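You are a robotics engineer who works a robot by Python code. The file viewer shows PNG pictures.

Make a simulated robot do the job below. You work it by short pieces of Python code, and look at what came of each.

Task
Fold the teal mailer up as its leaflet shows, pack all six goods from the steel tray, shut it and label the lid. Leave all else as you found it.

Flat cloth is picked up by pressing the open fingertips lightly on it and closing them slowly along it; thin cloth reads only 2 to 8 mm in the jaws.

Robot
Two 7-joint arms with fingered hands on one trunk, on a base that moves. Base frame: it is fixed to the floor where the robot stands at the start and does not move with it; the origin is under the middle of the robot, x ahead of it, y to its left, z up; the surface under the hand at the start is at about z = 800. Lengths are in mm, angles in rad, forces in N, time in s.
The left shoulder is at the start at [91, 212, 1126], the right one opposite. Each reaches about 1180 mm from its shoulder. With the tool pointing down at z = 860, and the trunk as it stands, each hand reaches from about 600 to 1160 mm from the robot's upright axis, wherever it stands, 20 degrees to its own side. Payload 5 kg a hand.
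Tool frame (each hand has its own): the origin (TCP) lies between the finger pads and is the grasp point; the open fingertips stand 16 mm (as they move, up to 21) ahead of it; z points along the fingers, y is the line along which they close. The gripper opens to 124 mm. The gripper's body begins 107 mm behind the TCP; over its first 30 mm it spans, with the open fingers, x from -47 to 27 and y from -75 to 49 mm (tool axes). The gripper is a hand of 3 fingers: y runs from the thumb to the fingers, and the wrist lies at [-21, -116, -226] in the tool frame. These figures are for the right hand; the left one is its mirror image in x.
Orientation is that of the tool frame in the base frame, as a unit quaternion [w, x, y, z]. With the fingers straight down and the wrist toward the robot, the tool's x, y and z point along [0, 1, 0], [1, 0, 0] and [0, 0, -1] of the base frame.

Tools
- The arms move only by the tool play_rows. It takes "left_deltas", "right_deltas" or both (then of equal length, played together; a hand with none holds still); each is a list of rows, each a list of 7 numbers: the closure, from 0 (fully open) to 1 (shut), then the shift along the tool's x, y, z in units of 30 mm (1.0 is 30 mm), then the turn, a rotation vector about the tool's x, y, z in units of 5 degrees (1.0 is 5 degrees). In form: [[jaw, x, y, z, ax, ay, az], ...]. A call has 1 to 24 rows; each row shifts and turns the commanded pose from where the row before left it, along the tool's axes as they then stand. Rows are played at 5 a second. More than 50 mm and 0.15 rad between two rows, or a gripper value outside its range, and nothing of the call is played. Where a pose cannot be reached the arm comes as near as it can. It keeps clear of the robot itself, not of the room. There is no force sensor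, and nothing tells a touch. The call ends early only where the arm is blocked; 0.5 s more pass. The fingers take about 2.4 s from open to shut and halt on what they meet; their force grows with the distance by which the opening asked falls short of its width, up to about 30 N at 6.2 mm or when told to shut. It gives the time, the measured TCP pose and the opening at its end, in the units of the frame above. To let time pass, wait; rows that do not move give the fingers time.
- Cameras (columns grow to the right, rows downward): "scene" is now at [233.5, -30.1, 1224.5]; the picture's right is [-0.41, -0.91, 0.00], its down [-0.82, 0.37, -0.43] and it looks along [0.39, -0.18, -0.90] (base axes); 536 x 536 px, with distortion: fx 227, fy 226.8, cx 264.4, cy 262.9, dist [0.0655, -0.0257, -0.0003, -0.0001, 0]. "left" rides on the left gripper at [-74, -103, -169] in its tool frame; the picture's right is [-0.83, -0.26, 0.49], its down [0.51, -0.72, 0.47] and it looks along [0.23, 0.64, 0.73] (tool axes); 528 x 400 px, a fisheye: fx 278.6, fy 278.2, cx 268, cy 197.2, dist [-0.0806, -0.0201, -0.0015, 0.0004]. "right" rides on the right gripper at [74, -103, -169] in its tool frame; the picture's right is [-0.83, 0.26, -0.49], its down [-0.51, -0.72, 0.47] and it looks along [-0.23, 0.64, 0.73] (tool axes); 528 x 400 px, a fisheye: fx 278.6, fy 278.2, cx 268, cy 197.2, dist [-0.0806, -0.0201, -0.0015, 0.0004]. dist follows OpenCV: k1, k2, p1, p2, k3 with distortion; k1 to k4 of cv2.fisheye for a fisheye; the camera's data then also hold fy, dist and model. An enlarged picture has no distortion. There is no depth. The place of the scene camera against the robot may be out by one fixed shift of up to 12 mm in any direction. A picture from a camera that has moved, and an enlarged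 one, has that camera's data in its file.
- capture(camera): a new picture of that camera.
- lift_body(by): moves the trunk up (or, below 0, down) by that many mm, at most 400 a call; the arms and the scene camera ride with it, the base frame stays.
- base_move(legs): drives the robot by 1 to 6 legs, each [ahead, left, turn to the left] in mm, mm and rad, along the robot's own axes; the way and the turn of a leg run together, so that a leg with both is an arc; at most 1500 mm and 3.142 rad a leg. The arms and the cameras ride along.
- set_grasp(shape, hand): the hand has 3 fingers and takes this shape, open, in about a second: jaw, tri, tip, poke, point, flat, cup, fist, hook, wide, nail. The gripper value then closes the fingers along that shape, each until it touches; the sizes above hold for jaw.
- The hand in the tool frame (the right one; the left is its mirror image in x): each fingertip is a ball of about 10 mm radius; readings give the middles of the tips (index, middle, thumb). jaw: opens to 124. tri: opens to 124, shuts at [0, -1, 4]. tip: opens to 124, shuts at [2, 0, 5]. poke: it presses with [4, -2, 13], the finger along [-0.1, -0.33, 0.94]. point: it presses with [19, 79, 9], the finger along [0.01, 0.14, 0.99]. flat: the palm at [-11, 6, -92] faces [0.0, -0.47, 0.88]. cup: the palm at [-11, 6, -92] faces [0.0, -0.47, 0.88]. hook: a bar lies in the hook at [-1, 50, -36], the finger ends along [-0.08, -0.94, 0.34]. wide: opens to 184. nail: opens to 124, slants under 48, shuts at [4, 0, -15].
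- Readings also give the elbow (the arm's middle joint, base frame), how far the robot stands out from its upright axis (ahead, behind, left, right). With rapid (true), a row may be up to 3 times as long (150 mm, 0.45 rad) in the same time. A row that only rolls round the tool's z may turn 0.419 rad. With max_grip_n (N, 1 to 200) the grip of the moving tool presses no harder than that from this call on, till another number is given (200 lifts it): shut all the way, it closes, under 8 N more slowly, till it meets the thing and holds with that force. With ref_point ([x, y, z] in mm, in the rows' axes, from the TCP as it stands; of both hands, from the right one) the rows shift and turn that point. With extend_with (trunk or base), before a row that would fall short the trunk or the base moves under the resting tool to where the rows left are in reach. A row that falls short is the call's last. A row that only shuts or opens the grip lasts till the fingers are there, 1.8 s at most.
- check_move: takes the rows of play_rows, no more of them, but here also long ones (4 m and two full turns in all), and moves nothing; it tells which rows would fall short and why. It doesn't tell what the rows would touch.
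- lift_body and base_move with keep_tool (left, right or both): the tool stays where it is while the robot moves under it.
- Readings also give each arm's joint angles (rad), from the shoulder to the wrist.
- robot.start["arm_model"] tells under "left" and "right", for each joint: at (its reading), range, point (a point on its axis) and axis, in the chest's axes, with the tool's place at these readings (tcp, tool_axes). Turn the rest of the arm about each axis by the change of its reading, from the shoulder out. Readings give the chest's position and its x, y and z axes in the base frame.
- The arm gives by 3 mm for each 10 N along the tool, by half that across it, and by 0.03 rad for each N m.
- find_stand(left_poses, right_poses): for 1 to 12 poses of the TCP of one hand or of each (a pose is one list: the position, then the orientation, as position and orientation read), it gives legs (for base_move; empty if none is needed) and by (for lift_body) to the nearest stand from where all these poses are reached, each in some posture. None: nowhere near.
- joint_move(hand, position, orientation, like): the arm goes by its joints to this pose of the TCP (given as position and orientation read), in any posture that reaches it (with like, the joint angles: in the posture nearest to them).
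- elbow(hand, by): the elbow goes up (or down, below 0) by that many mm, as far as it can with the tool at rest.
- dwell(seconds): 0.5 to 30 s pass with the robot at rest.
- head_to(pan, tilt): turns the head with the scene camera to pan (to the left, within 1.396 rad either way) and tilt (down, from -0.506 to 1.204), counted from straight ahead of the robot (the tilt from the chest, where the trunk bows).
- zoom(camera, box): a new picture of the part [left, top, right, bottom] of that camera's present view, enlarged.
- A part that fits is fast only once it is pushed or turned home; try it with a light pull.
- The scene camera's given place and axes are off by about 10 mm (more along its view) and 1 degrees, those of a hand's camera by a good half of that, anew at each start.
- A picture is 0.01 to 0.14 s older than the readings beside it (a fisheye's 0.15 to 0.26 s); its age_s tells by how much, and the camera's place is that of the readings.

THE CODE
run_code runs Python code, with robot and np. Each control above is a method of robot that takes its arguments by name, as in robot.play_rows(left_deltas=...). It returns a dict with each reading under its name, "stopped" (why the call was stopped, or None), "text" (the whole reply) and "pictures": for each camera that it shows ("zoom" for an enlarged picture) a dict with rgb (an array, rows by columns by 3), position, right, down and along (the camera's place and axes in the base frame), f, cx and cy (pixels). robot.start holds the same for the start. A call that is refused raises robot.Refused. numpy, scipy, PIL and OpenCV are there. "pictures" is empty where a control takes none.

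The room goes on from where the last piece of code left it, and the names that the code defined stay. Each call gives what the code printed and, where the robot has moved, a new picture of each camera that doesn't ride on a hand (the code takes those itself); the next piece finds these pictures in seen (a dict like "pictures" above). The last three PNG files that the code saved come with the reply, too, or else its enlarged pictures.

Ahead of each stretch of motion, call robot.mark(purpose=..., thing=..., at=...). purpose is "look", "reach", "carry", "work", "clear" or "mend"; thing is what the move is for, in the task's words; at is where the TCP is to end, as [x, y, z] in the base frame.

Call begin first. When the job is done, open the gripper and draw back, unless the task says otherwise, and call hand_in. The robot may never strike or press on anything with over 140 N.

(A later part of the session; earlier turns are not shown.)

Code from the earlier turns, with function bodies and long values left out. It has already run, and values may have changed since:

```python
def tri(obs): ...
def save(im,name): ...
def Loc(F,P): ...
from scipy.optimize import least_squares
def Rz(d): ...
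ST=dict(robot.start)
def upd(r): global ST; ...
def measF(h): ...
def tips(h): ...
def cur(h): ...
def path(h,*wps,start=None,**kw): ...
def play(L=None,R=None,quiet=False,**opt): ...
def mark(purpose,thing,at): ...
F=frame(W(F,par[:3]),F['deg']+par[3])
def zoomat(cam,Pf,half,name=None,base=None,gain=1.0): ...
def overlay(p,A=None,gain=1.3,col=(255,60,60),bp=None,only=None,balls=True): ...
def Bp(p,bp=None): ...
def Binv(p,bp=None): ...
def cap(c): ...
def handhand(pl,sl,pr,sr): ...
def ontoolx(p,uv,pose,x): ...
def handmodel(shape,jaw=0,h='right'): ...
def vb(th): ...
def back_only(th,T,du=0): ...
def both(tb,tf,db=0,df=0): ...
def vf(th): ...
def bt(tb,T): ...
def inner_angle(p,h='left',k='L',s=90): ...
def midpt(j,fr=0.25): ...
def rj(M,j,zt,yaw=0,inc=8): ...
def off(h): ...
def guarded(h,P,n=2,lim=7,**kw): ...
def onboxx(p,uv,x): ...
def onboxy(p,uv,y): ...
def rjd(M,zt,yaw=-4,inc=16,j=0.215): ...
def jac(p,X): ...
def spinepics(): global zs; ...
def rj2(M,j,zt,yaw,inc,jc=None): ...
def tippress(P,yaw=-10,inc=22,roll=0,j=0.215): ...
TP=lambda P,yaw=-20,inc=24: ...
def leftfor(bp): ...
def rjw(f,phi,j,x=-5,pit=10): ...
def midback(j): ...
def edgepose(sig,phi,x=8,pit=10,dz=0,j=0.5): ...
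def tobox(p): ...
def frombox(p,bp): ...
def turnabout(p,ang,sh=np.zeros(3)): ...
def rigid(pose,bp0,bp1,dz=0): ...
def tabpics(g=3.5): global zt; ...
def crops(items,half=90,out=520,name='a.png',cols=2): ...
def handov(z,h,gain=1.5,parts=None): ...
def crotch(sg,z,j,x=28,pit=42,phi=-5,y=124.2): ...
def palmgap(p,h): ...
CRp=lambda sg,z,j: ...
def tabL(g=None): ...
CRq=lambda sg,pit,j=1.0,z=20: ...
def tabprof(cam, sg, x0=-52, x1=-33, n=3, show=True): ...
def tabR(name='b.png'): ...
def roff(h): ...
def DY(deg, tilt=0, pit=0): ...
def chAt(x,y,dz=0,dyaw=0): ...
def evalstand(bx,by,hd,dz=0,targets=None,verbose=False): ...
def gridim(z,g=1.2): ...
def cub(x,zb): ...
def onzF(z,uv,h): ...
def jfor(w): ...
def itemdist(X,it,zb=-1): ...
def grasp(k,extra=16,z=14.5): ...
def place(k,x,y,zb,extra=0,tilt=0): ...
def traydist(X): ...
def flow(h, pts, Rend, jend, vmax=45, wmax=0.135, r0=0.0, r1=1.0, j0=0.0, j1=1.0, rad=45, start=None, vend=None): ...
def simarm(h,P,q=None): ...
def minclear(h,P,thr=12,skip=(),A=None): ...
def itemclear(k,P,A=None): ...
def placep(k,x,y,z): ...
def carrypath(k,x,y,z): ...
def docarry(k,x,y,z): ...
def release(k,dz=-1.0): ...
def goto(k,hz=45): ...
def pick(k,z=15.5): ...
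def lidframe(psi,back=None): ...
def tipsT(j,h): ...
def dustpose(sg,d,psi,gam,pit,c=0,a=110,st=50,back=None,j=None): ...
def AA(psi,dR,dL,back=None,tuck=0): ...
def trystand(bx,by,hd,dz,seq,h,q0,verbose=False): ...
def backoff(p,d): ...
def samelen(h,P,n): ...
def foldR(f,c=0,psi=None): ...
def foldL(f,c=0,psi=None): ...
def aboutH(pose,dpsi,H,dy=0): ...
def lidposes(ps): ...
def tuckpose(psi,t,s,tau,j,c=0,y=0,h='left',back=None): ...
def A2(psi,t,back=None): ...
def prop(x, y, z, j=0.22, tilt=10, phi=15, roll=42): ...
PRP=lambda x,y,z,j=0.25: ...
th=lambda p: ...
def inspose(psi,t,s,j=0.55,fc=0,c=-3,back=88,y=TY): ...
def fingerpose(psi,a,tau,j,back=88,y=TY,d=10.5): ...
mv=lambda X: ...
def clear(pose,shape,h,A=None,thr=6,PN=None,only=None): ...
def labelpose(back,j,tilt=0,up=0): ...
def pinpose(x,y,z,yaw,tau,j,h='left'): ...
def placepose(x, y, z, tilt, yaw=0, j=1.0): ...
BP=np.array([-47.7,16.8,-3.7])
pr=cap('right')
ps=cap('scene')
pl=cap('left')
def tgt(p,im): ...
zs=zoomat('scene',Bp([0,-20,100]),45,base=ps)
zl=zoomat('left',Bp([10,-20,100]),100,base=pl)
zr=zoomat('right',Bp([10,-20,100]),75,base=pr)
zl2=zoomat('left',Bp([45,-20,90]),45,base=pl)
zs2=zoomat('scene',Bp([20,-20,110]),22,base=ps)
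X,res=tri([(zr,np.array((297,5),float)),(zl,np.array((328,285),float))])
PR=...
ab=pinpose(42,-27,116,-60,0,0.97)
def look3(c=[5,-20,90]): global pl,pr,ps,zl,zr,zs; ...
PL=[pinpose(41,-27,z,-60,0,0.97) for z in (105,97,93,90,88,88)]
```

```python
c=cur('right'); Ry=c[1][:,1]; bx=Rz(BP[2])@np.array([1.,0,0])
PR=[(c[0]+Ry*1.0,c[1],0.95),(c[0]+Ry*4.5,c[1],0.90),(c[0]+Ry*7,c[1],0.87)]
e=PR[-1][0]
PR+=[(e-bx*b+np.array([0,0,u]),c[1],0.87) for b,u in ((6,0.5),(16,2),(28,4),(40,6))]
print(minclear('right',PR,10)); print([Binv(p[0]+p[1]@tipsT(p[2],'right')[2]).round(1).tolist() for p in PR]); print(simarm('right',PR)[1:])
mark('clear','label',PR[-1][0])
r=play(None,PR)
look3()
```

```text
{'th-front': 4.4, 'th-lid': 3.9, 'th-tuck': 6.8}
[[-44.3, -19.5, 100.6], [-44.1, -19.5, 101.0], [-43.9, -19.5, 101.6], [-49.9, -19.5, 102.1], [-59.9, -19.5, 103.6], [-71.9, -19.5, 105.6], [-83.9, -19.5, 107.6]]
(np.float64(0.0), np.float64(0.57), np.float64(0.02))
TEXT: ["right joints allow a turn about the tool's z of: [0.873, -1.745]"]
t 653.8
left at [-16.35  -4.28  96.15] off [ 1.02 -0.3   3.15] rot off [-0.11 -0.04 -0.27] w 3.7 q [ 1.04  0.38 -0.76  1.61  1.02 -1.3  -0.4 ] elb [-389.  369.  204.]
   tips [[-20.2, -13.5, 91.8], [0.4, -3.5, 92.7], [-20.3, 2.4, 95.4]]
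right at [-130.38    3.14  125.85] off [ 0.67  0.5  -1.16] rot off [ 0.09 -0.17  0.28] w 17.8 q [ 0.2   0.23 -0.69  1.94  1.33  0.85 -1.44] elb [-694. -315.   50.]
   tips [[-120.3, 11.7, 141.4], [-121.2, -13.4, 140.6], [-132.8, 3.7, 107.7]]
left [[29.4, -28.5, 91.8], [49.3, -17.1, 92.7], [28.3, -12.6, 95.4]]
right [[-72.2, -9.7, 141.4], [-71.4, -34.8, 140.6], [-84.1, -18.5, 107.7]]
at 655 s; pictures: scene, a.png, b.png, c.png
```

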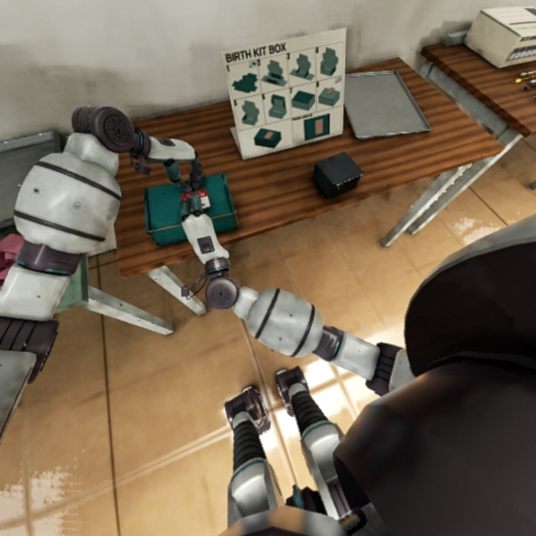

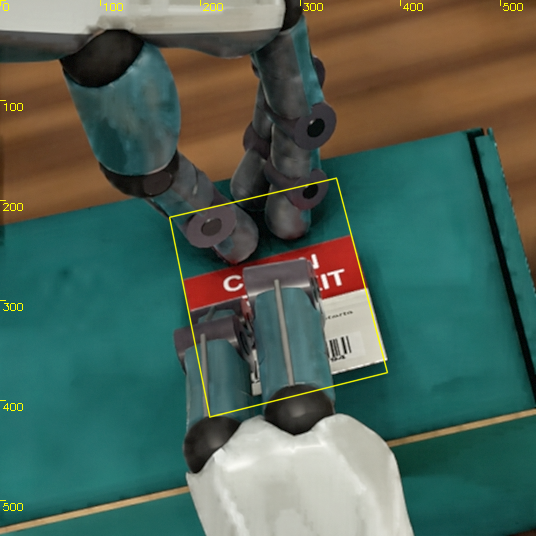

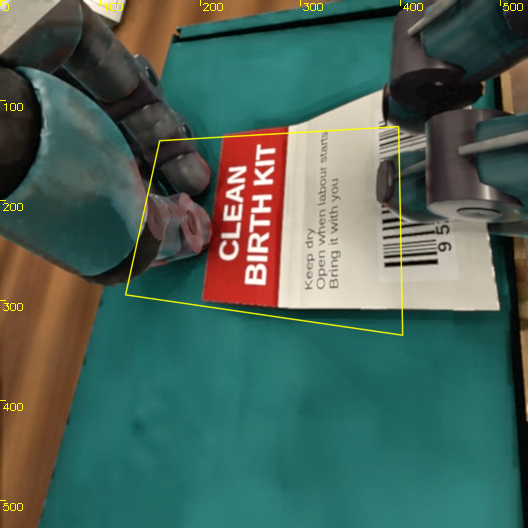

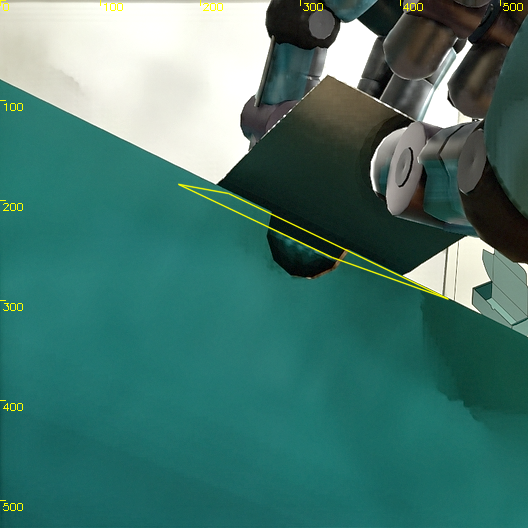

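```python
zl=zoomat('left',Bp([-55,-20,105]),60,base=pl); save(gridim(zl,1.3),'a.png')
zr=zoomat('right',Bp([-75,-20,115]),45,base=pr); save(gridim(zr,2.0),'b.png')
zb=zoomat('scene',Bp([-10,0,60]),60,base=ps); save(overlay(zb,only=['lid','front','sL','sR']),'c.png')
print(r['text'])
```

```text
clock: 653.8
left_position: [550.6, -58.4, 898.1]
left_orientation: [0.001, 0.996, 0.084, 0.0]
left_width: 3.7
left_shape: jaw
left_fingertips: [[-7.5, 6.6, 4.4], [15.4, 6.6, 3.5], [-0.6, -7.7, 0.7]]
left_joint angles: [1.038, 0.38, -0.764, 1.611, 1.023, -1.297, -0.401]
left_elbow: [298.4, 405.4, 1005.6]
right_position: [443.3, -19.1, 927.8]
right_orientation: [0.487, 0.657, 0.461, 0.343]
right_width: 17.8
right_shape: jaw
right_fingertips: [[9.2, 17.6, 4.6], [-15.9, 17.1, 5.4], [0.4, -18.1, 2.9]]
right_joint angles: [0.202, 0.23, -0.693, 1.941, 1.333, 0.848, -1.443]
right_elbow: [-187.5, -165.1, 852.0]
right joints allow a turn about the tool's z of: [0.873, -1.745]
trunk travel left (down, up): [-512.0, 52.0]
robot x, y, heading: [-143.7, 129.4, -0.228]
stands out: [765.0, 260.0, 460.0, 382.0]
chest position: [-116.6, 125.7, 1332.8]
chest axes: [[0.9282, -0.2167, -0.3026], [0.2273, 0.9738, 0.0], [0.2947, -0.0688, 0.9531]]
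head pan, tilt: [-0.426, 1.127]
at 655 s; pictures: a.png, b.png, c.png
```

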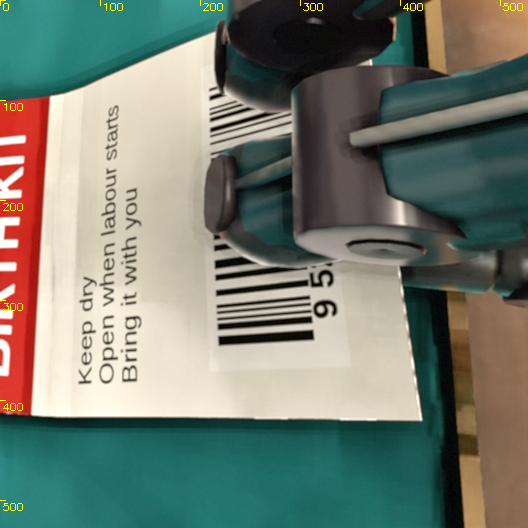

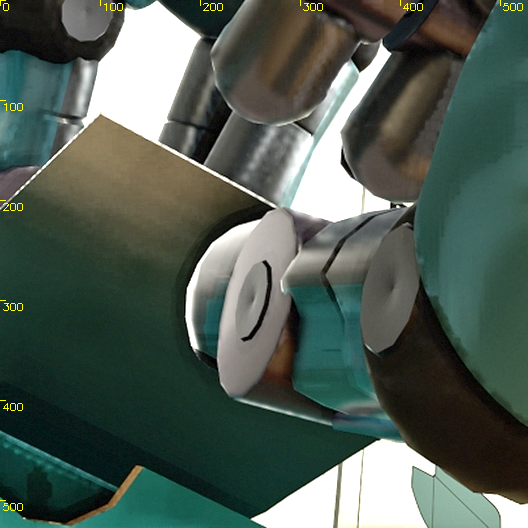

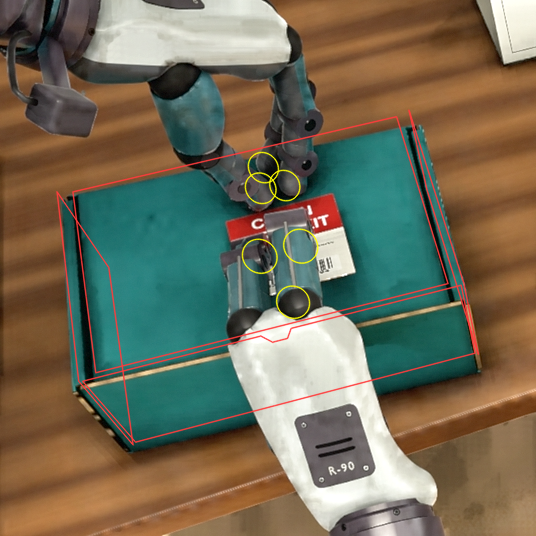

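```python
pm,Rm=measF('right'); th=tips('right')[2]
X,res=tri([(zr,np.array((100,115),float)),(zl,np.array((421,420),float))]); X=Loc(F,X); print('NL',Binv(X).round(1),res.round(1),'tool',(Rm.T@(X-pm)).round(1),'rel thumb',(Rm.T@(X-th)).round(1))
zlb=zoomat('left',Bp([-10,0,80]),170,base=pl); save(gridim(zlb,1.2),'a.png'); save(gridim(zb,1.2),'b.png')
zs=zoomat('scene',Bp([-25,-20,90]),25,base=ps); save(gridim(zs,1.1),'c.png')
```

```text
NL [-85.3  12.3 118.3] [0.3 0.3] tool [31.3 -8.3 -1.2] rel thumb [30.9  9.8 -4.1]
at 655 s; pictures: a.png, b.png, c.png
```

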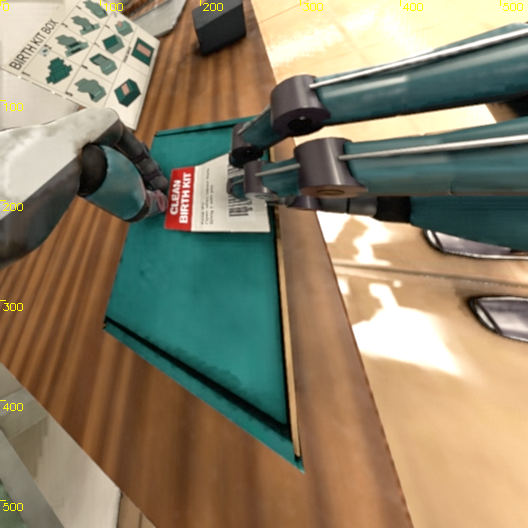

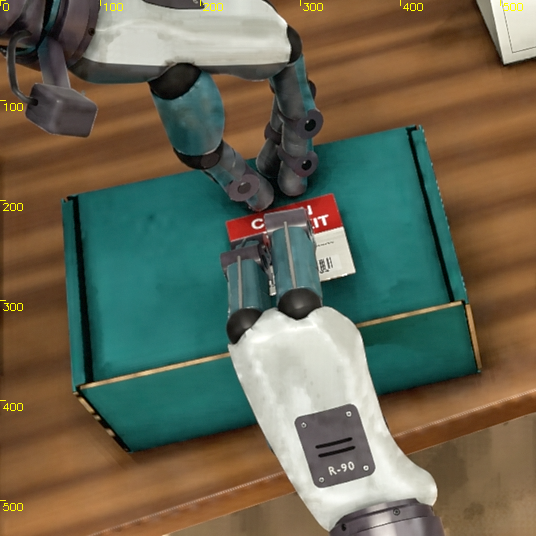

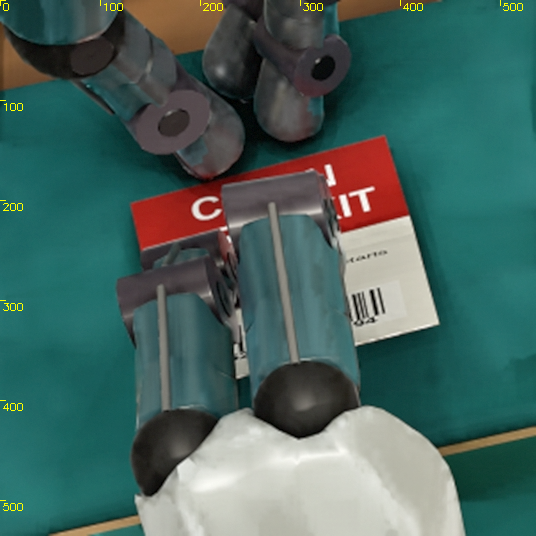

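```python
BP_old=BP.copy()
def boxfit(pairs):
    C={}
    for nm,obs in pairs.items():
        pts=[onzF(p,np.array(uv,float),83.5) for p,uv in obs]; C[nm]=np.mean(pts,axis=0)
    M={'FL':(-81.5,127.5),'FR':(-81.5,-127.5),'BR':(81.5,-127.5),'BL':(81.5,127.5)}
    f=lambda x: np.concatenate([(Rz(x[2])[:2,:2]@np.array(M[k])+x[:2]-C[k][:2]) for k in C])
    s=least_squares(f,BP); print(s.x.round(1),s.fun.round(1)); return s.x
b1=boxfit({'FL':[(zb,(72,392))],'FR':[(zb,(470,302))],'BR':[(zb,(423,126))],'BL':[(zb,(62,199))]})
b2=boxfit({'FL':[(zlb,(304,472))],'BR':[(zlb,(154,131))],'BL':[(zlb,(103,328))]})
BP=(b1+b2)/2
for nm,a,b in (('FL',(131,202),(165,229)),('FR',(385,136),(172,167)),('k2R',(408,218),(194,166)),):
    X,res=tri([(zs,np.array(a,float)),(zlb,np.array(b,float))]); X=Loc(F,X); print(nm,Binv(X).round(1),res.round(1),'onz',Binv(onzF(zs,np.array(a,float),82)).round(1),Binv(onzF(zlb,np.array(b,float),82)).round(1))
for h in ('left','right'): print(h,[Binv(t).round(1).tolist() for t in tips(h)])
```

```text
[-61.5  16.2  -5.9] [ 0.5 -2.1 -0.3  1.6  0.3  1.3 -0.4 -0.8]
[-60.9  14.3  -5.5] [-0.9 -0.6 -0.5 -0.8  1.4  1.4]
FL [28.2 19.9 85.7] [0.5 0.5] onz [32.2 20.4 82. ] [29.8 20.  82. ]
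FR [ 31.7 -55.6  88.3] [0.9 0.9] onz [ 36.8 -54.7  82. ] [ 36.3 -59.4  82. ]
k2R [  2.4 -57.1  85.5] [1.1 1.1] onz [  4.5 -56.2  82. ] [  4.8 -59.8  82. ]
left [[43.6, -24.5, 91.8], [63.1, -12.5, 92.7], [42.0, -8.7, 95.4]]
right [[-58.5, -9.3, 141.4], [-56.9, -34.4, 140.6], [-70.2, -18.5, 107.7]]
at 655 s; pictures: none, as the robot has not moved
```

```python
bx=Rz(BP[2])@np.array([1.,0,0])
zl_a=zoomat('left',Bp([-20,-20,95]),110,base=pl); zr_a=zoomat('right',Bp([-62,-20,115]),45,base=pr)
c=cur('right'); PR=[(c[0]+bx*b+np.array([0,0,u]),c[1],c[2]) for b,u in ((3,-1),(6.5,-2))]
mark('mend','label',PR[-1][0])
r=play(None,PR)
pr=cap('right'); ps=cap('scene'); pl=cap('left')
zl=zoomat('left',Bp([-20,-20,95]),110,base=pl); zr=zoomat('right',Bp([-56,-20,113]),45,base=pr)
save(np.hstack([tgt(zl_a,gridim(zl_a,1.2)),tgt(zl,gridim(zl,1.2))]),'a.png'); save(np.hstack([gridim(zr_a,2),gridim(zr,2)]),'b.png')
for h in ('left','right'): print(h,[Binv(t).round(1).tolist() for t in tips(h)])
```

```text
TEXT: ["right joints allow a turn about the tool's z of: [0.873, -1.745]"]
t 655.8
left at [-16.68  -5.62  97.25] off [ 0.68 -1.65  4.25] rot off [-0.07 -0.15 -0.27] w 5.3 q [ 1.04  0.38 -0.76  1.61  1.02 -1.29 -0.4 ] elb [-389.  369.  204.]
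   tips [[-18.4, -19.5, 92.2], [1.9, -10.1, 92.0], [-22.7, 7.7, 93.0]]
right at [-123.83    2.15  125.45] off [0.75 0.15 0.44] rot off [ 0.05 -0.17  0.05] w 15.3 q [ 0.22  0.23 -0.69  1.93  1.34  0.85 -1.44] elb [-687. -313.   53.]
   tips [[-113.8, 10.7, 141.0], [-114.7, -14.4, 140.2], [-124.7, 2.9, 106.6]]
left [[46.0, -30.3, 92.2], [65.2, -18.9, 92.0], [39.0, -3.7, 93.0]]
right [[-51.9, -9.7, 141.0], [-50.4, -34.8, 140.2], [-62.0, -18.5, 106.6]]
at 656 s; pictures: scene, a.png, b.png
```

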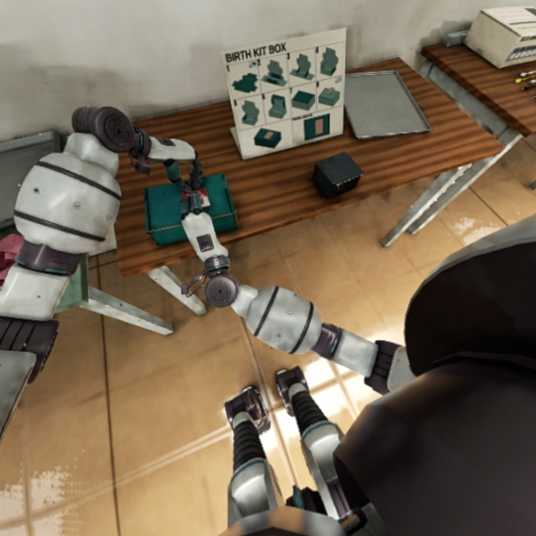

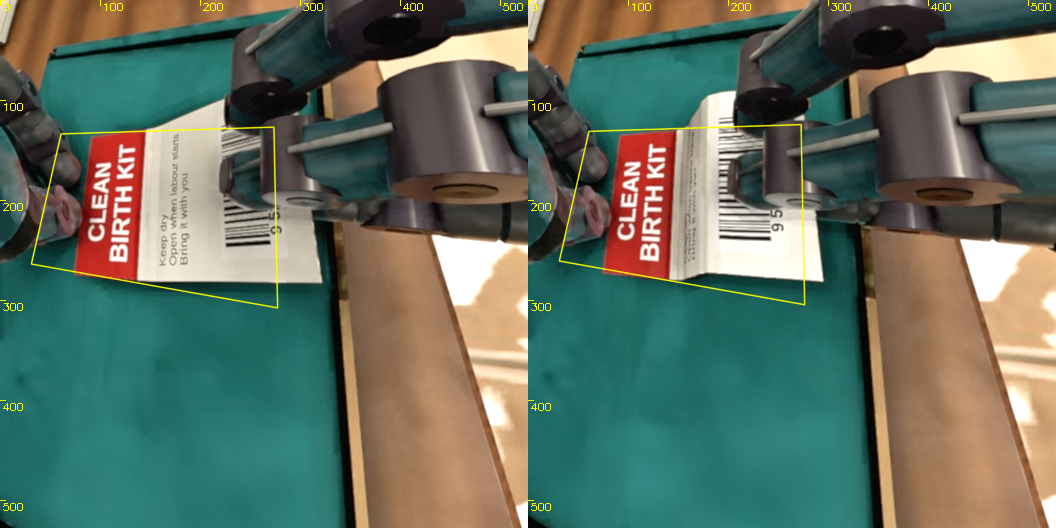

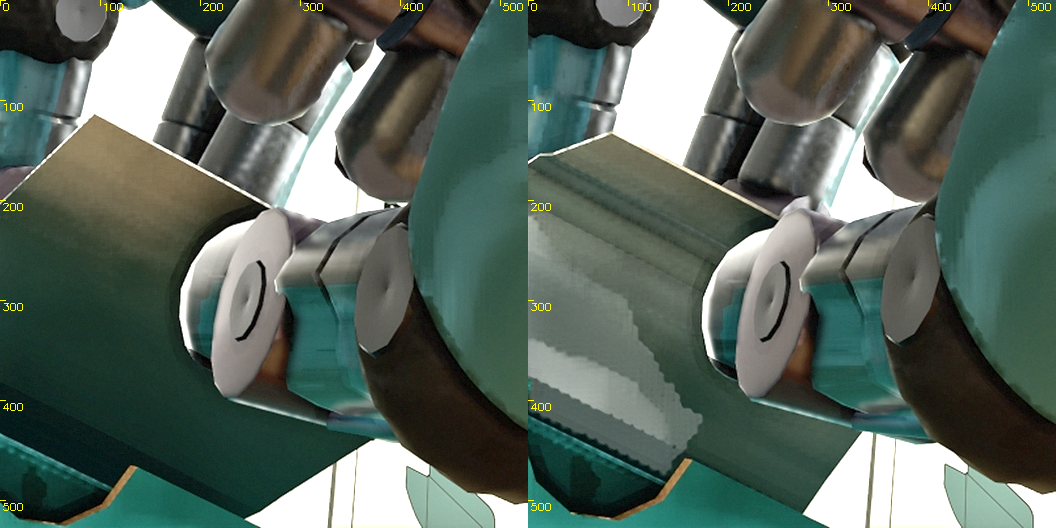

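```python
import time
for i in range(5):
    rr=robot.capture(camera='left'); upd(rr) if 'left_position' in rr else None
    print(rr.get('clock'),rr.get('left_width'),rr.get('left_fingertips'),rr.get('right_width'),rr.get('right_fingertips'))
pl=cap('left'); zl=zoomat('left',Bp([-15,-20,95]),75,base=pl); save(gridim(zl,1.2),'a.png')
ps=cap('scene'); zb=zoomat('scene',Bp([-10,0,60]),60,base=ps); save(overlay(zb,only=['lid','front','sL','sR']),'b.png')
```

```text
None None None None None
None None None None None
None None None None None
None None None None None
None None None None None
at 656 s; pictures: a.png, b.png
```

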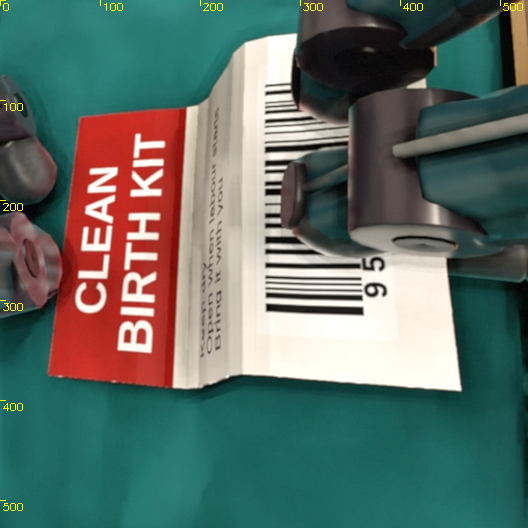

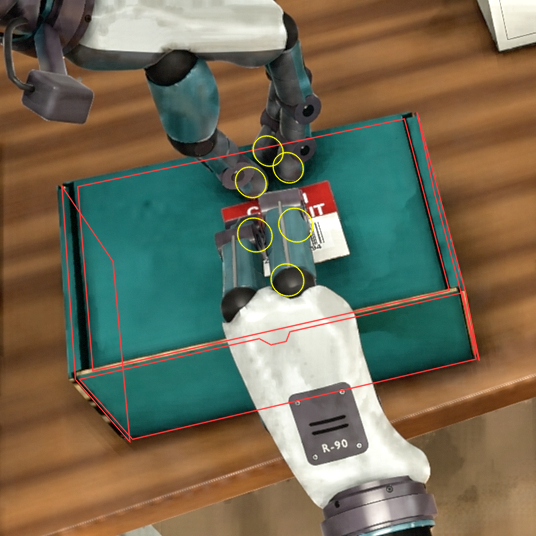

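```python
c=cur('left'); hd=lambda z,j=0.85: pinpose(8,58,z,-60,0,j)
PL=[(c[0]+[0,0,7],c[1],0.95),(c[0]+[0,0,17],c[1],0.91)]
PL+=flow('left',[hd(112)[0]+(c[0]-hd(112)[0])*[0.5,0.5,0]+[0,0,4],hd(110)[0],hd(98)[0]],hd(98)[1],0.85,start=PL[-1],rad=15,vmax=30,vend=10)
PL+=[hd(93),hd(90.5),hd(90)]
c=cur('right'); n=len(PL)
PR=[(c[0],c[1],j) for j in [0.87]*(n-6)+[0.9,0.94,0.98,1,1,1]]
print(n,[Binv(p[0]).round().tolist() for p in PL]); print(min(handhand(a,'jaw',b,'jaw') for a,b in zip(PL,PR)))
mark('mend','label',c[0])
r=play(PL,PR)
look3([-10,-20,95])
```

```text
10 [[45.0, -15.0, 100.0], [45.0, -15.0, 110.0], [34.0, 5.0, 115.0], [21.0, 28.0, 120.0], [7.0, 51.0, 118.0], [-4.0, 70.0, 115.0], [-5.0, 73.0, 103.0], [-5.0, 73.0, 98.0], [-5.0, 73.0, 96.0], [-5.0, 73.0, 95.0]]
53.87806806990376
TEXT: ["left joints allow a turn about the tool's z of: [2.793, -1.92]", "right joints allow a turn about the tool's z of: [0.873, -1.745]"]
t 658.4
left at [-58.04  87.49  96.25] off [ 0.97 -0.39  1.25] rot off [ 0.16 -0.43  0.11] w 19.0 q [ 0.95  0.55 -0.69  1.75  1.13 -1.31 -0.48] elb [-441.  444.  205.]
   tips [[-58.0, 67.6, 90.8], [-36.1, 76.5, 91.5], [-66.2, 106.3, 92.5]]
right at [-123.75    2.59  125.25] off [0.83 0.59 0.24] rot off [ 0.05 -0.17  0.05] w 7.7 q [ 0.22  0.23 -0.69  1.93  1.34  0.85 -1.44] elb [-687. -313.   53.]
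   tips [[-117.9, 11.0, 133.4], [-118.4, -12.6, 134.7], [-124.1, 3.9, 120.5]]
left [[-2.0, 52.5, 90.8], [18.9, 63.4, 91.5], [-14.1, 90.1, 92.5]]
right [[-56.1, -9.8, 133.4], [-54.2, -33.3, 134.7], [-61.5, -17.5, 120.5]]
at 658 s; pictures: scene, a.png, b.png, c.png
```

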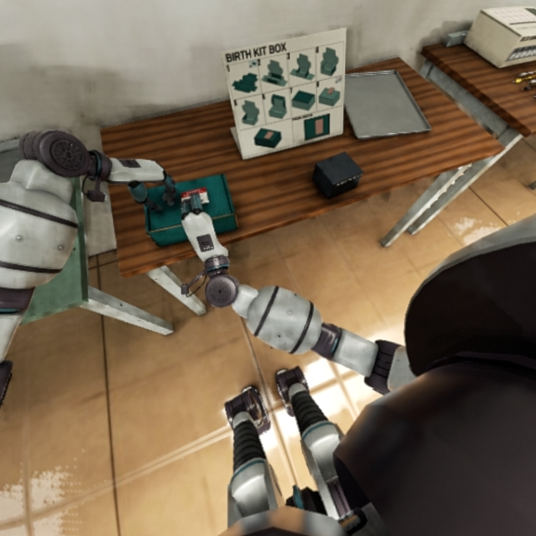

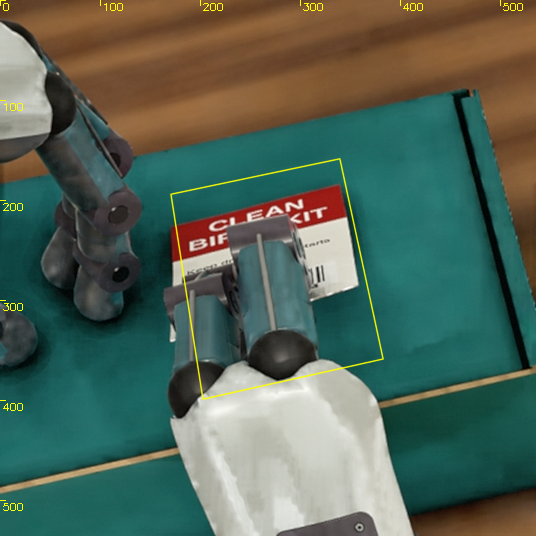

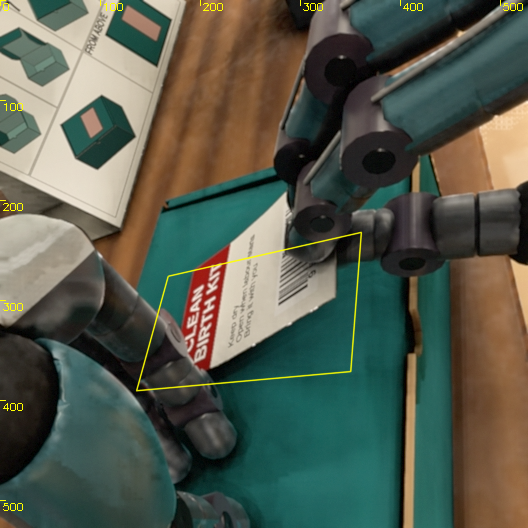

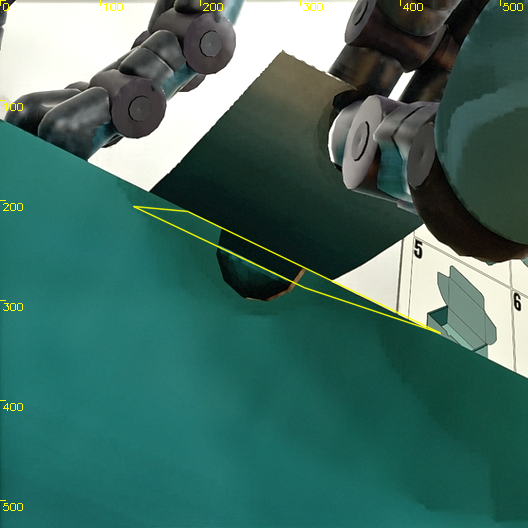

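```python
zb=zoomat('scene',Bp([-10,0,60]),60,base=ps); save(overlay(zb,only=['lid','front','sL','sR']),'a.png')
zlb=zoomat('left',Bp([-10,-20,80]),150,base=pl); save(overlay(zlb,only=['lid','front','sL','sR']),'b.png')
for tilt,z in ((17,113),(20,111),(24,108),(28,106)):
    pp=placepose(-42,-20.5,z,tilt); P=path('right',placepose(-31,-20.5,150,10),pp)
    q,e,m,dq=simarm('right',P); print('R',tilt,q.round(2) if q.ndim==1 else q[-1].round(2),e,m,dq,clear(pp,'jaw','right',thr=14))
for tau in (0,-5):
    P=path('left',pinpose(38,-20,115,-60,tau,0.85),pinpose(38,-20,88,-60,tau,0.85)); q,e,m,dq=simarm('left',P); print('L',tau,q.round(2) if q.ndim==1 else q[-1].round(2),e,m,dq,[Binv(P[-1][0]+P[-1][1]@t).round(1) for t in tipsT(0.85,'left')])
```

```text
R 17 [ 0.23  0.2  -0.68  1.88  1.33  0.87 -1.44] 0.0 0.6 0.11 {'th-front': 5.9, 'th-lid': 5.8, 'th-tuck': 8.6}
R 20 [ 0.22  0.18 -0.66  1.91  1.39  0.83 -1.51] 0.0 0.58 0.11 {'th-front': 6.3, 'th-lid': 5.8, 'th-tuck': 8.6}
R 24 [ 0.19  0.15 -0.62  1.94  1.49  0.78 -1.61] 0.0 0.55 0.14 {'th-front': 6.5, 'th-lid': 5.4, 'th-tuck': 8.2}
R 28 [ 0.18  0.12 -0.59  1.97  1.61  0.75 -1.74] 0.0 0.52 0.15 {'th-front': 7.3, 'th-lid': 3.9, 'th-tuck': 8.9}
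L 0 [ 1.01  0.41 -0.76  1.66  1.04 -1.31 -0.42] 0.0 0.66 0.05 [array([ 27.6, -25.9,  88. ]), array([ 48.4, -14.1,  88. ]), array([14.8, 12.1, 88.9])]
L -5 [ 1.06  0.4  -0.8   1.64  1.02 -1.38 -0.38] 0.0 0.59 0.05 [array([ 27.6, -25.9,  88. ]), array([ 48.4, -14.1,  88. ]), array([14.9, 11.9, 92.3])]
at 658 s; pictures: a.png, b.png
```

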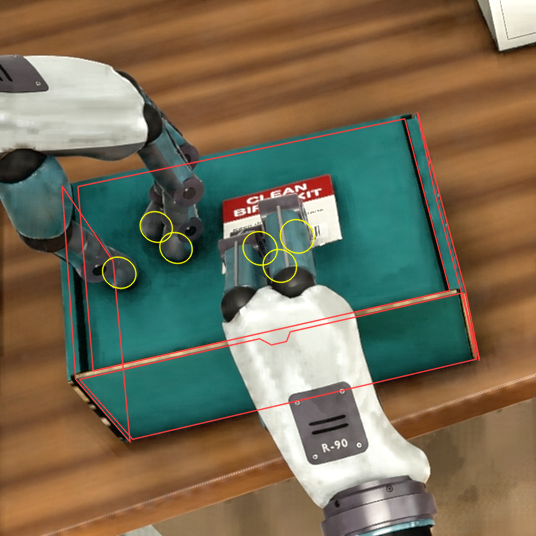

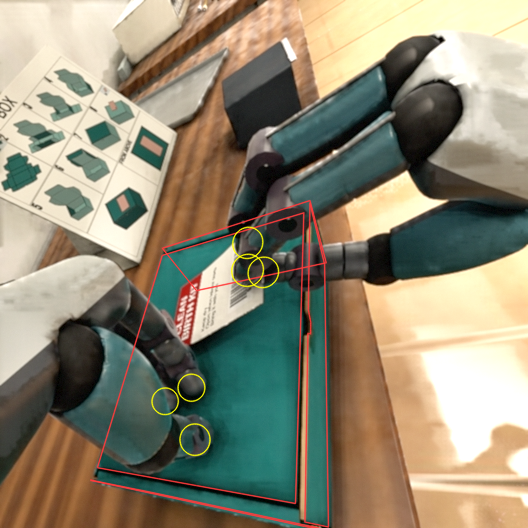

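```python
BP=BP+np.array([0,0.7,0])
PR=[placepose(x,-19.8,z,t) for x,z,t in ((-56,136,16),(-48,146,13),(-37,149,11),(-31,143,10),(-31,136,10),(-32.5,129,12),(-35.5,122,15),(-38.5,116,18),(-40.5,111.5,21),(-41.5,109,24))]
ab=pinpose(38,-20,110,-60,-4,0.85)
PL=[cur('left')]*4+[hd(97),hd(110)]+path('left',pinpose(30,15,122,-60,-2,0.85)+(2,),ab+(2,),start=hd(110))
print(len(PL),len(PR),minclear('right',PR,10),min(handhand(a,'jaw',b,'jaw') for a,b in zip(PL,PR)))
mark('mend','label',PR[-1][0])
r=play(PL,PR)
look3()
```

```text
10 10 {'th-front': 7.5, 'th-lid': 6.4, 'th-tuck': 9.2} 33.09175593284737
TEXT: ["left joints allow a turn about the tool's z of: [2.793, -1.745]", "right joints allow a turn about the tool's z of: [0.873, -1.571]"]
t 661.5
left at [-37.08   7.03 115.75] off [-0.35 -0.59 -0.57] rot off [-0.07 -0.08  0.  ] w 19.7 q [ 1.07  0.4  -0.78  1.66  1.04 -1.39 -0.37] elb [-382.  380.  217.]
   tips [[-36.8, -13.1, 109.0], [-15.3, -3.7, 109.6], [-45.3, 26.0, 113.5]]
right at [-108.33    2.96  109.95] off [-0.01  0.23 -0.88] rot off [-0.06  0.17 -0.01] w 7.6 q [ 0.24  0.2  -0.68  1.94  1.54  0.86 -1.62] elb [-679. -297.   48.]
   tips [[-101.2, 11.1, 117.3], [-102.4, -12.5, 118.6], [-109.2, 4.3, 105.2]]
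left [[27.2, -26.5, 109.0], [47.6, -15.0, 109.6], [14.8, 11.6, 113.5]]
right [[-39.4, -8.8, 117.3], [-38.2, -32.4, 118.6], [-46.7, -16.3, 105.2]]
at 662 s; pictures: scene, a.png, b.png, c.png
```

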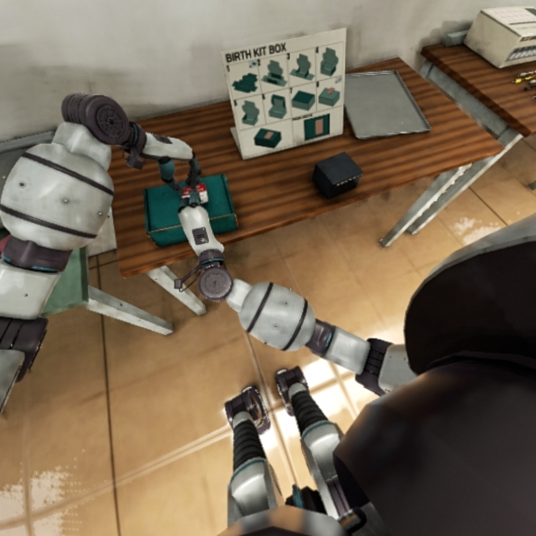

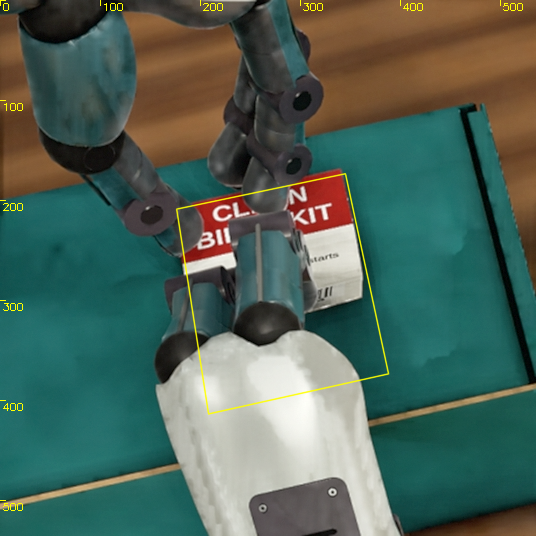

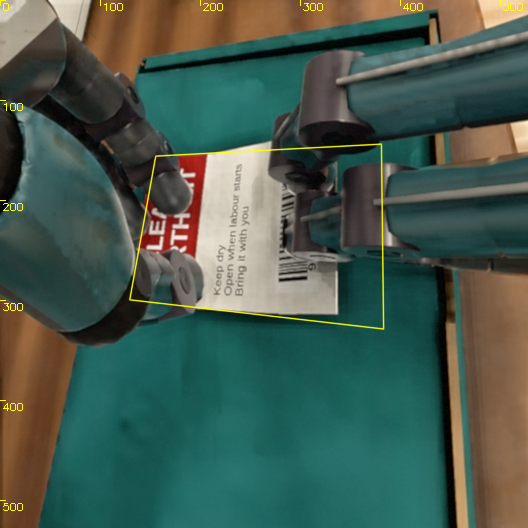

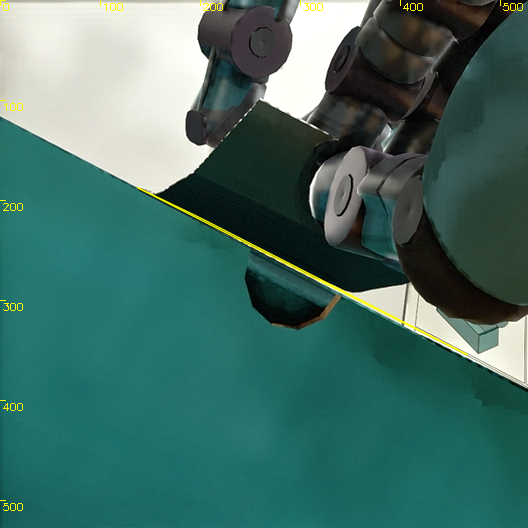

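```python
PL=[pinpose(38,-20,z,-60,-4,0.85) for z in (101,95,91.5,89,87,86,86,86,86,86)]
PR=[placepose(-41.5,-21.6,109,24)]
mark('work','label',PL[-1][0])
r=play(PL,PR)
look3()
```

```text
TEXT: ["left joints allow a turn about the tool's z of: [2.793, -1.571]", "right joints allow a turn about the tool's z of: [0.873, -1.571]"]
t 663.6
left at [-35.38   7.64  98.85] off [1.35 0.02 6.53] rot off [-0.22 -0.01  0.01] w 17.0 q [ 1.05  0.4  -0.79  1.64  1.03 -1.37 -0.39] elb [-385.  376.  208.]
   tips [[-34.5, -11.2, 92.5], [-13.6, -3.1, 92.7], [-43.8, 25.8, 96.1]]
right at [-107.48    1.85  110.85] off [1.02 0.91 0.02] rot off [ 0.05  0.29 -0.03] w 7.6 q [ 0.24  0.2  -0.68  1.94  1.55  0.85 -1.62] elb [-679. -299.   49.]
   tips [[-100.5, 8.3, 118.2], [-101.5, -13.8, 118.7], [-109.4, 3.2, 105.8]]
left [[29.3, -24.3, 92.5], [49.2, -14.2, 92.7], [16.3, 11.6, 96.1]]
right [[-38.4, -11.5, 118.2], [-37.2, -33.6, 118.7], [-46.8, -17.5, 105.8]]
at 664 s; pictures: scene, a.png, b.png, c.png
```

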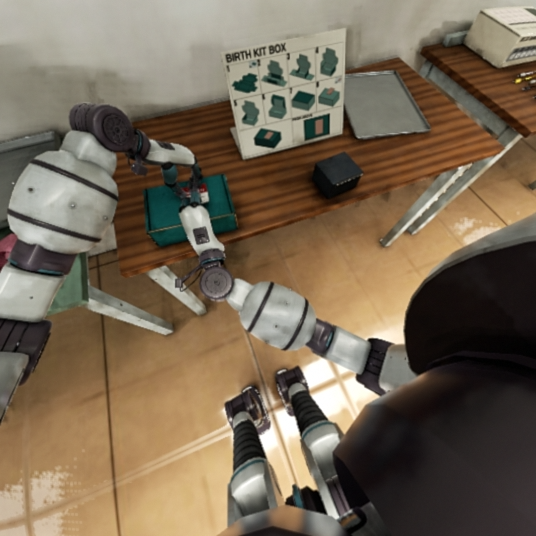

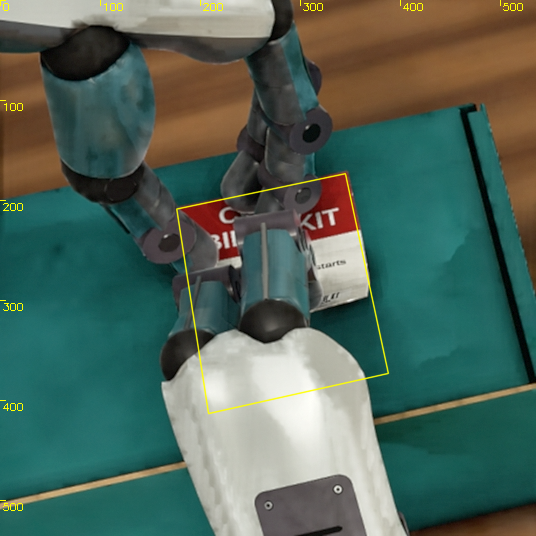

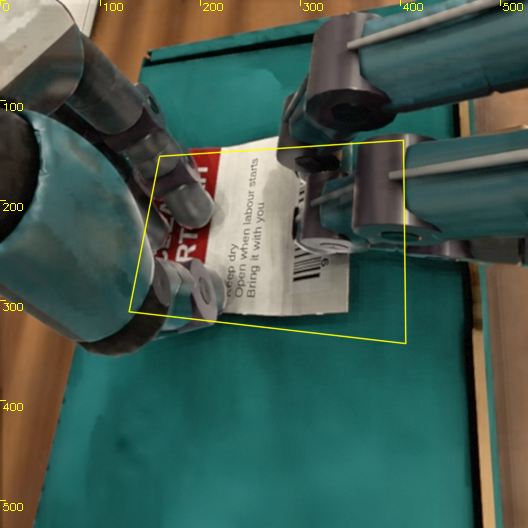

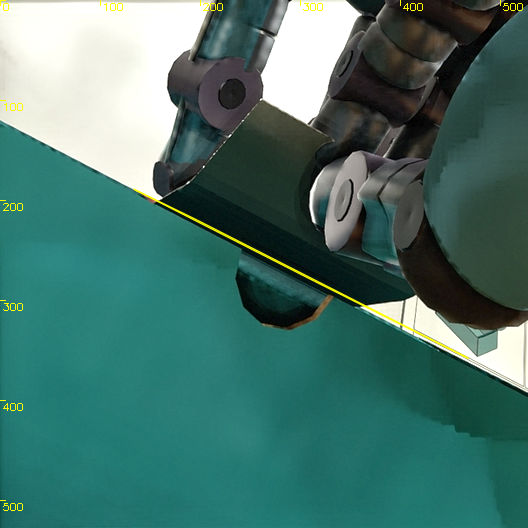

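```python
bx=Rz(BP[2])@np.array([1.,0,0])
c=cur('right'); Ry=c[1][:,1]
PR=[(c[0]+Ry*1.0,c[1],0.95),(c[0]+Ry*5,c[1],0.90),(c[0]+Ry*8.5,c[1],0.87)]
e=PR[-1][0]; PR+=[PR[-1]]+[(e-bx*b,c[1],0.87) for b in (2,4,6)]
print(minclear('right',PR,10)); print([Binv(p[0]+p[1]@tipsT(p[2],'right')[2]).round(1).tolist() for p in PR])
old=(zs,zl,zr)
mark('clear','label',PR[-1][0])
r=play(None,PR)
look3()
```

```text
{'th-front': 5.9, 'th-lid': 4.4, 'th-tuck': 7.5}
[[-47.2, -19.6, 97.2], [-46.8, -19.6, 98.0], [-46.2, -19.6, 99.5], [-46.2, -19.6, 99.5], [-48.2, -19.6, 99.5], [-50.2, -19.6, 99.5], [-52.2, -19.6, 99.5]]
TEXT: ["right joints allow a turn about the tool's z of: [0.873, -1.571]"]
t 665.5
left at [-35.68   7.24  98.85] off [ 1.05 -0.39  6.53] rot off [-0.11  0.03 -0.11] w 18.1 q [ 1.05  0.4  -0.79  1.64  1.03 -1.36 -0.39] elb [-385.  376.  208.]
   tips [[-34.8, -11.6, 92.4], [-14.0, -3.5, 92.6], [-44.0, 25.7, 96.6]]
right at [-108.63    0.79  118.95] off [ 2.4  -0.41  0.35] rot off [-0.07  0.06 -0.13] w 16.3 q [ 0.23  0.2  -0.68  1.96  1.56  0.85 -1.64] elb [-682. -299.   54.]
   tips [[-100.2, 8.5, 129.4], [-101.0, -14.4, 131.5], [-112.6, 2.0, 106.4]]
left [[29.0, -24.7, 92.4], [48.9, -14.7, 92.6], [16.2, 11.4, 96.6]]
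right [[-38.1, -11.3, 129.4], [-36.6, -34.2, 131.5], [-49.8, -19.0, 106.4]]
at 666 s; pictures: scene, a.png, b.png, c.png
```

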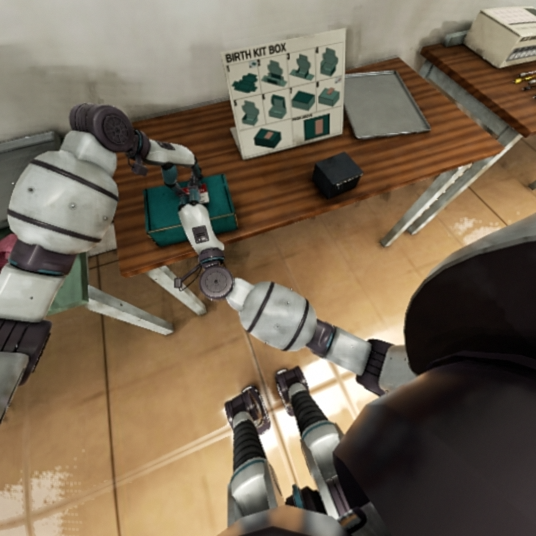

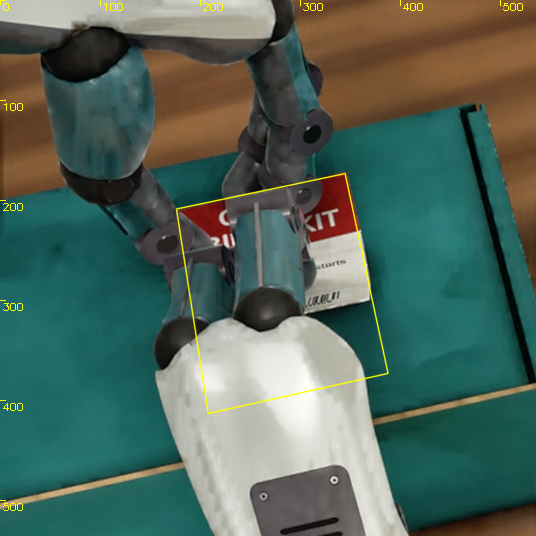

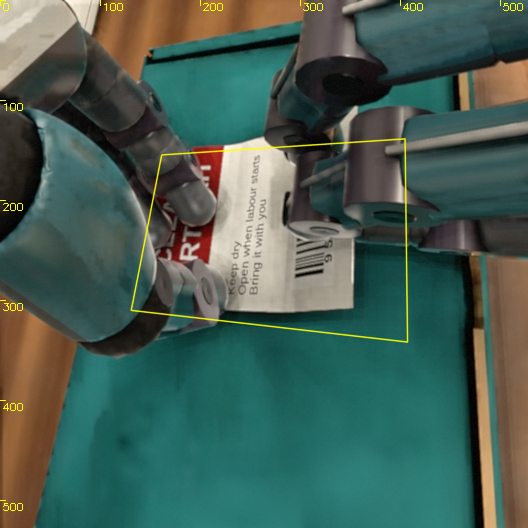

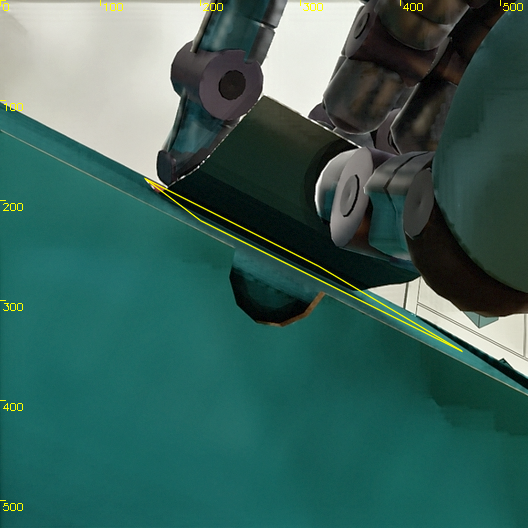

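```python
c=cur('right'); PR=[c,c]+[(c[0]-bx*b,c[1],0.87) for b in (2.5,5,8)]
mark('clear','label',PR[-1][0])
r=play(None,PR)
print(ST['right_fingertips'])
look3()
```

```text
TEXT: ["right joints allow a turn about the tool's z of: [0.698, -1.571]"]
t 667.8
left at [-35.48   6.56  99.05] off [ 1.25 -1.06  6.73] rot off [-0.65 -0.17  0.12] w 16.7 q [ 1.05  0.4  -0.79  1.64  1.03 -1.36 -0.39] elb [-390.  376.  209.]
   tips [[-35.6, -14.6, 92.2], [-13.7, -4.2, 93.0], [-44.2, 25.7, 96.8]]
right at [-118.57    2.34  118.15] off [ 0.42  0.36 -0.45] rot off [-0.06  0.17 -0.01] w 15.3 q [ 0.22  0.2  -0.68  1.97  1.54  0.86 -1.64] elb [-688. -300.   50.]
   tips [[-105.6, 8.4, 131.9], [-108.2, -13.0, 132.5], [-122.4, 2.7, 98.7]]
[[7.3, 17.6, 5.6], [-14.3, 17.9, 5.0], [0.0, -19.3, 4.4]]
left [[28.5, -27.8, 92.2], [49.2, -15.3, 93.0], [15.9, 11.5, 96.8]]
right [[-43.5, -11.9, 131.9], [-43.9, -33.5, 132.5], [-59.7, -19.2, 98.7]]
at 668 s; pictures: scene, a.png, b.png, c.png
```

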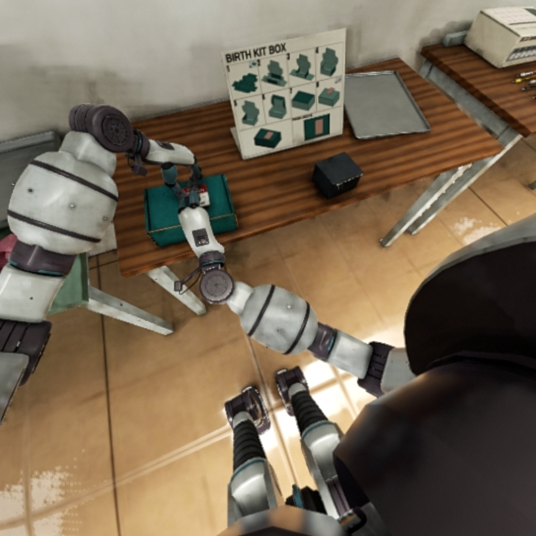

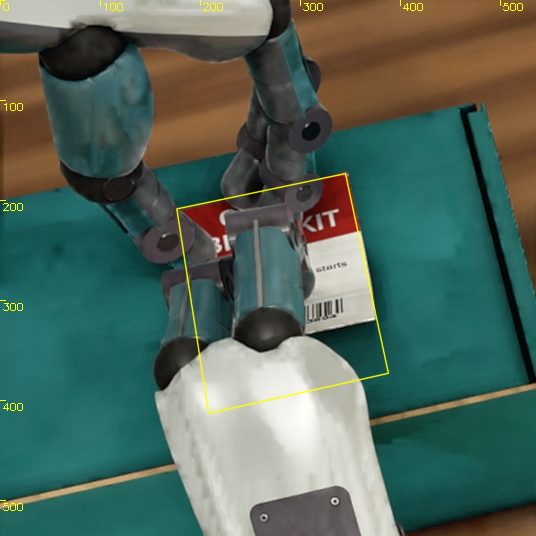

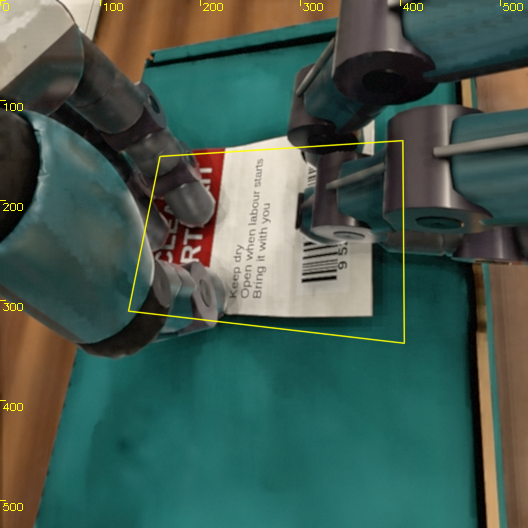

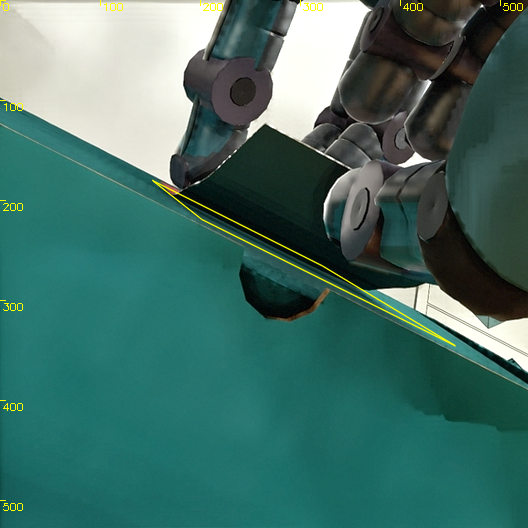

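```python
c=cur('right'); PR=[(c[0]-bx*b+np.array([0,0,u]),c[1],0.87) for b,u in ((3,0),(7,0),(13,1),(21,3))]
print(minclear('right',PR,10))
mark('clear','label',PR[-1][0])
r=play(None,PR)
look3()
```

```text
{'th-front': 8.0, 'th-lid': 6.9, 'th-tuck': 9.7}
TEXT: ["right joints allow a turn about the tool's z of: [0.698, -1.571]"]
t 669.0
left at [-35.72   6.29  98.85] off [ 1.02 -1.33  6.53] rot off [-0.54 -0.13  0.12] w 17.0 q [ 1.05  0.4  -0.78  1.65  1.03 -1.36 -0.39] elb [-389.  377.  210.]
   tips [[-36.3, -15.3, 93.5], [-13.9, -4.4, 92.8], [-44.4, 25.5, 96.6]]
right at [-139.39    5.08  120.75] off [ 0.5   1.01 -0.85] rot off [0.02 0.11 0.04] w 15.5 q [ 0.19  0.21 -0.7   2.    1.53  0.88 -1.66] elb [-699. -305.   54.]
   tips [[-127.0, 12.4, 135.3], [-129.0, -10.3, 135.0], [-143.2, 5.5, 101.3]]
left [[27.9, -28.6, 93.5], [49.0, -15.6, 92.8], [15.7, 11.2, 96.6]]
right [[-65.1, -10.0, 135.3], [-64.9, -32.8, 135.0], [-80.6, -18.5, 101.3]]
at 669 s; pictures: scene, a.png, b.png, c.png
```

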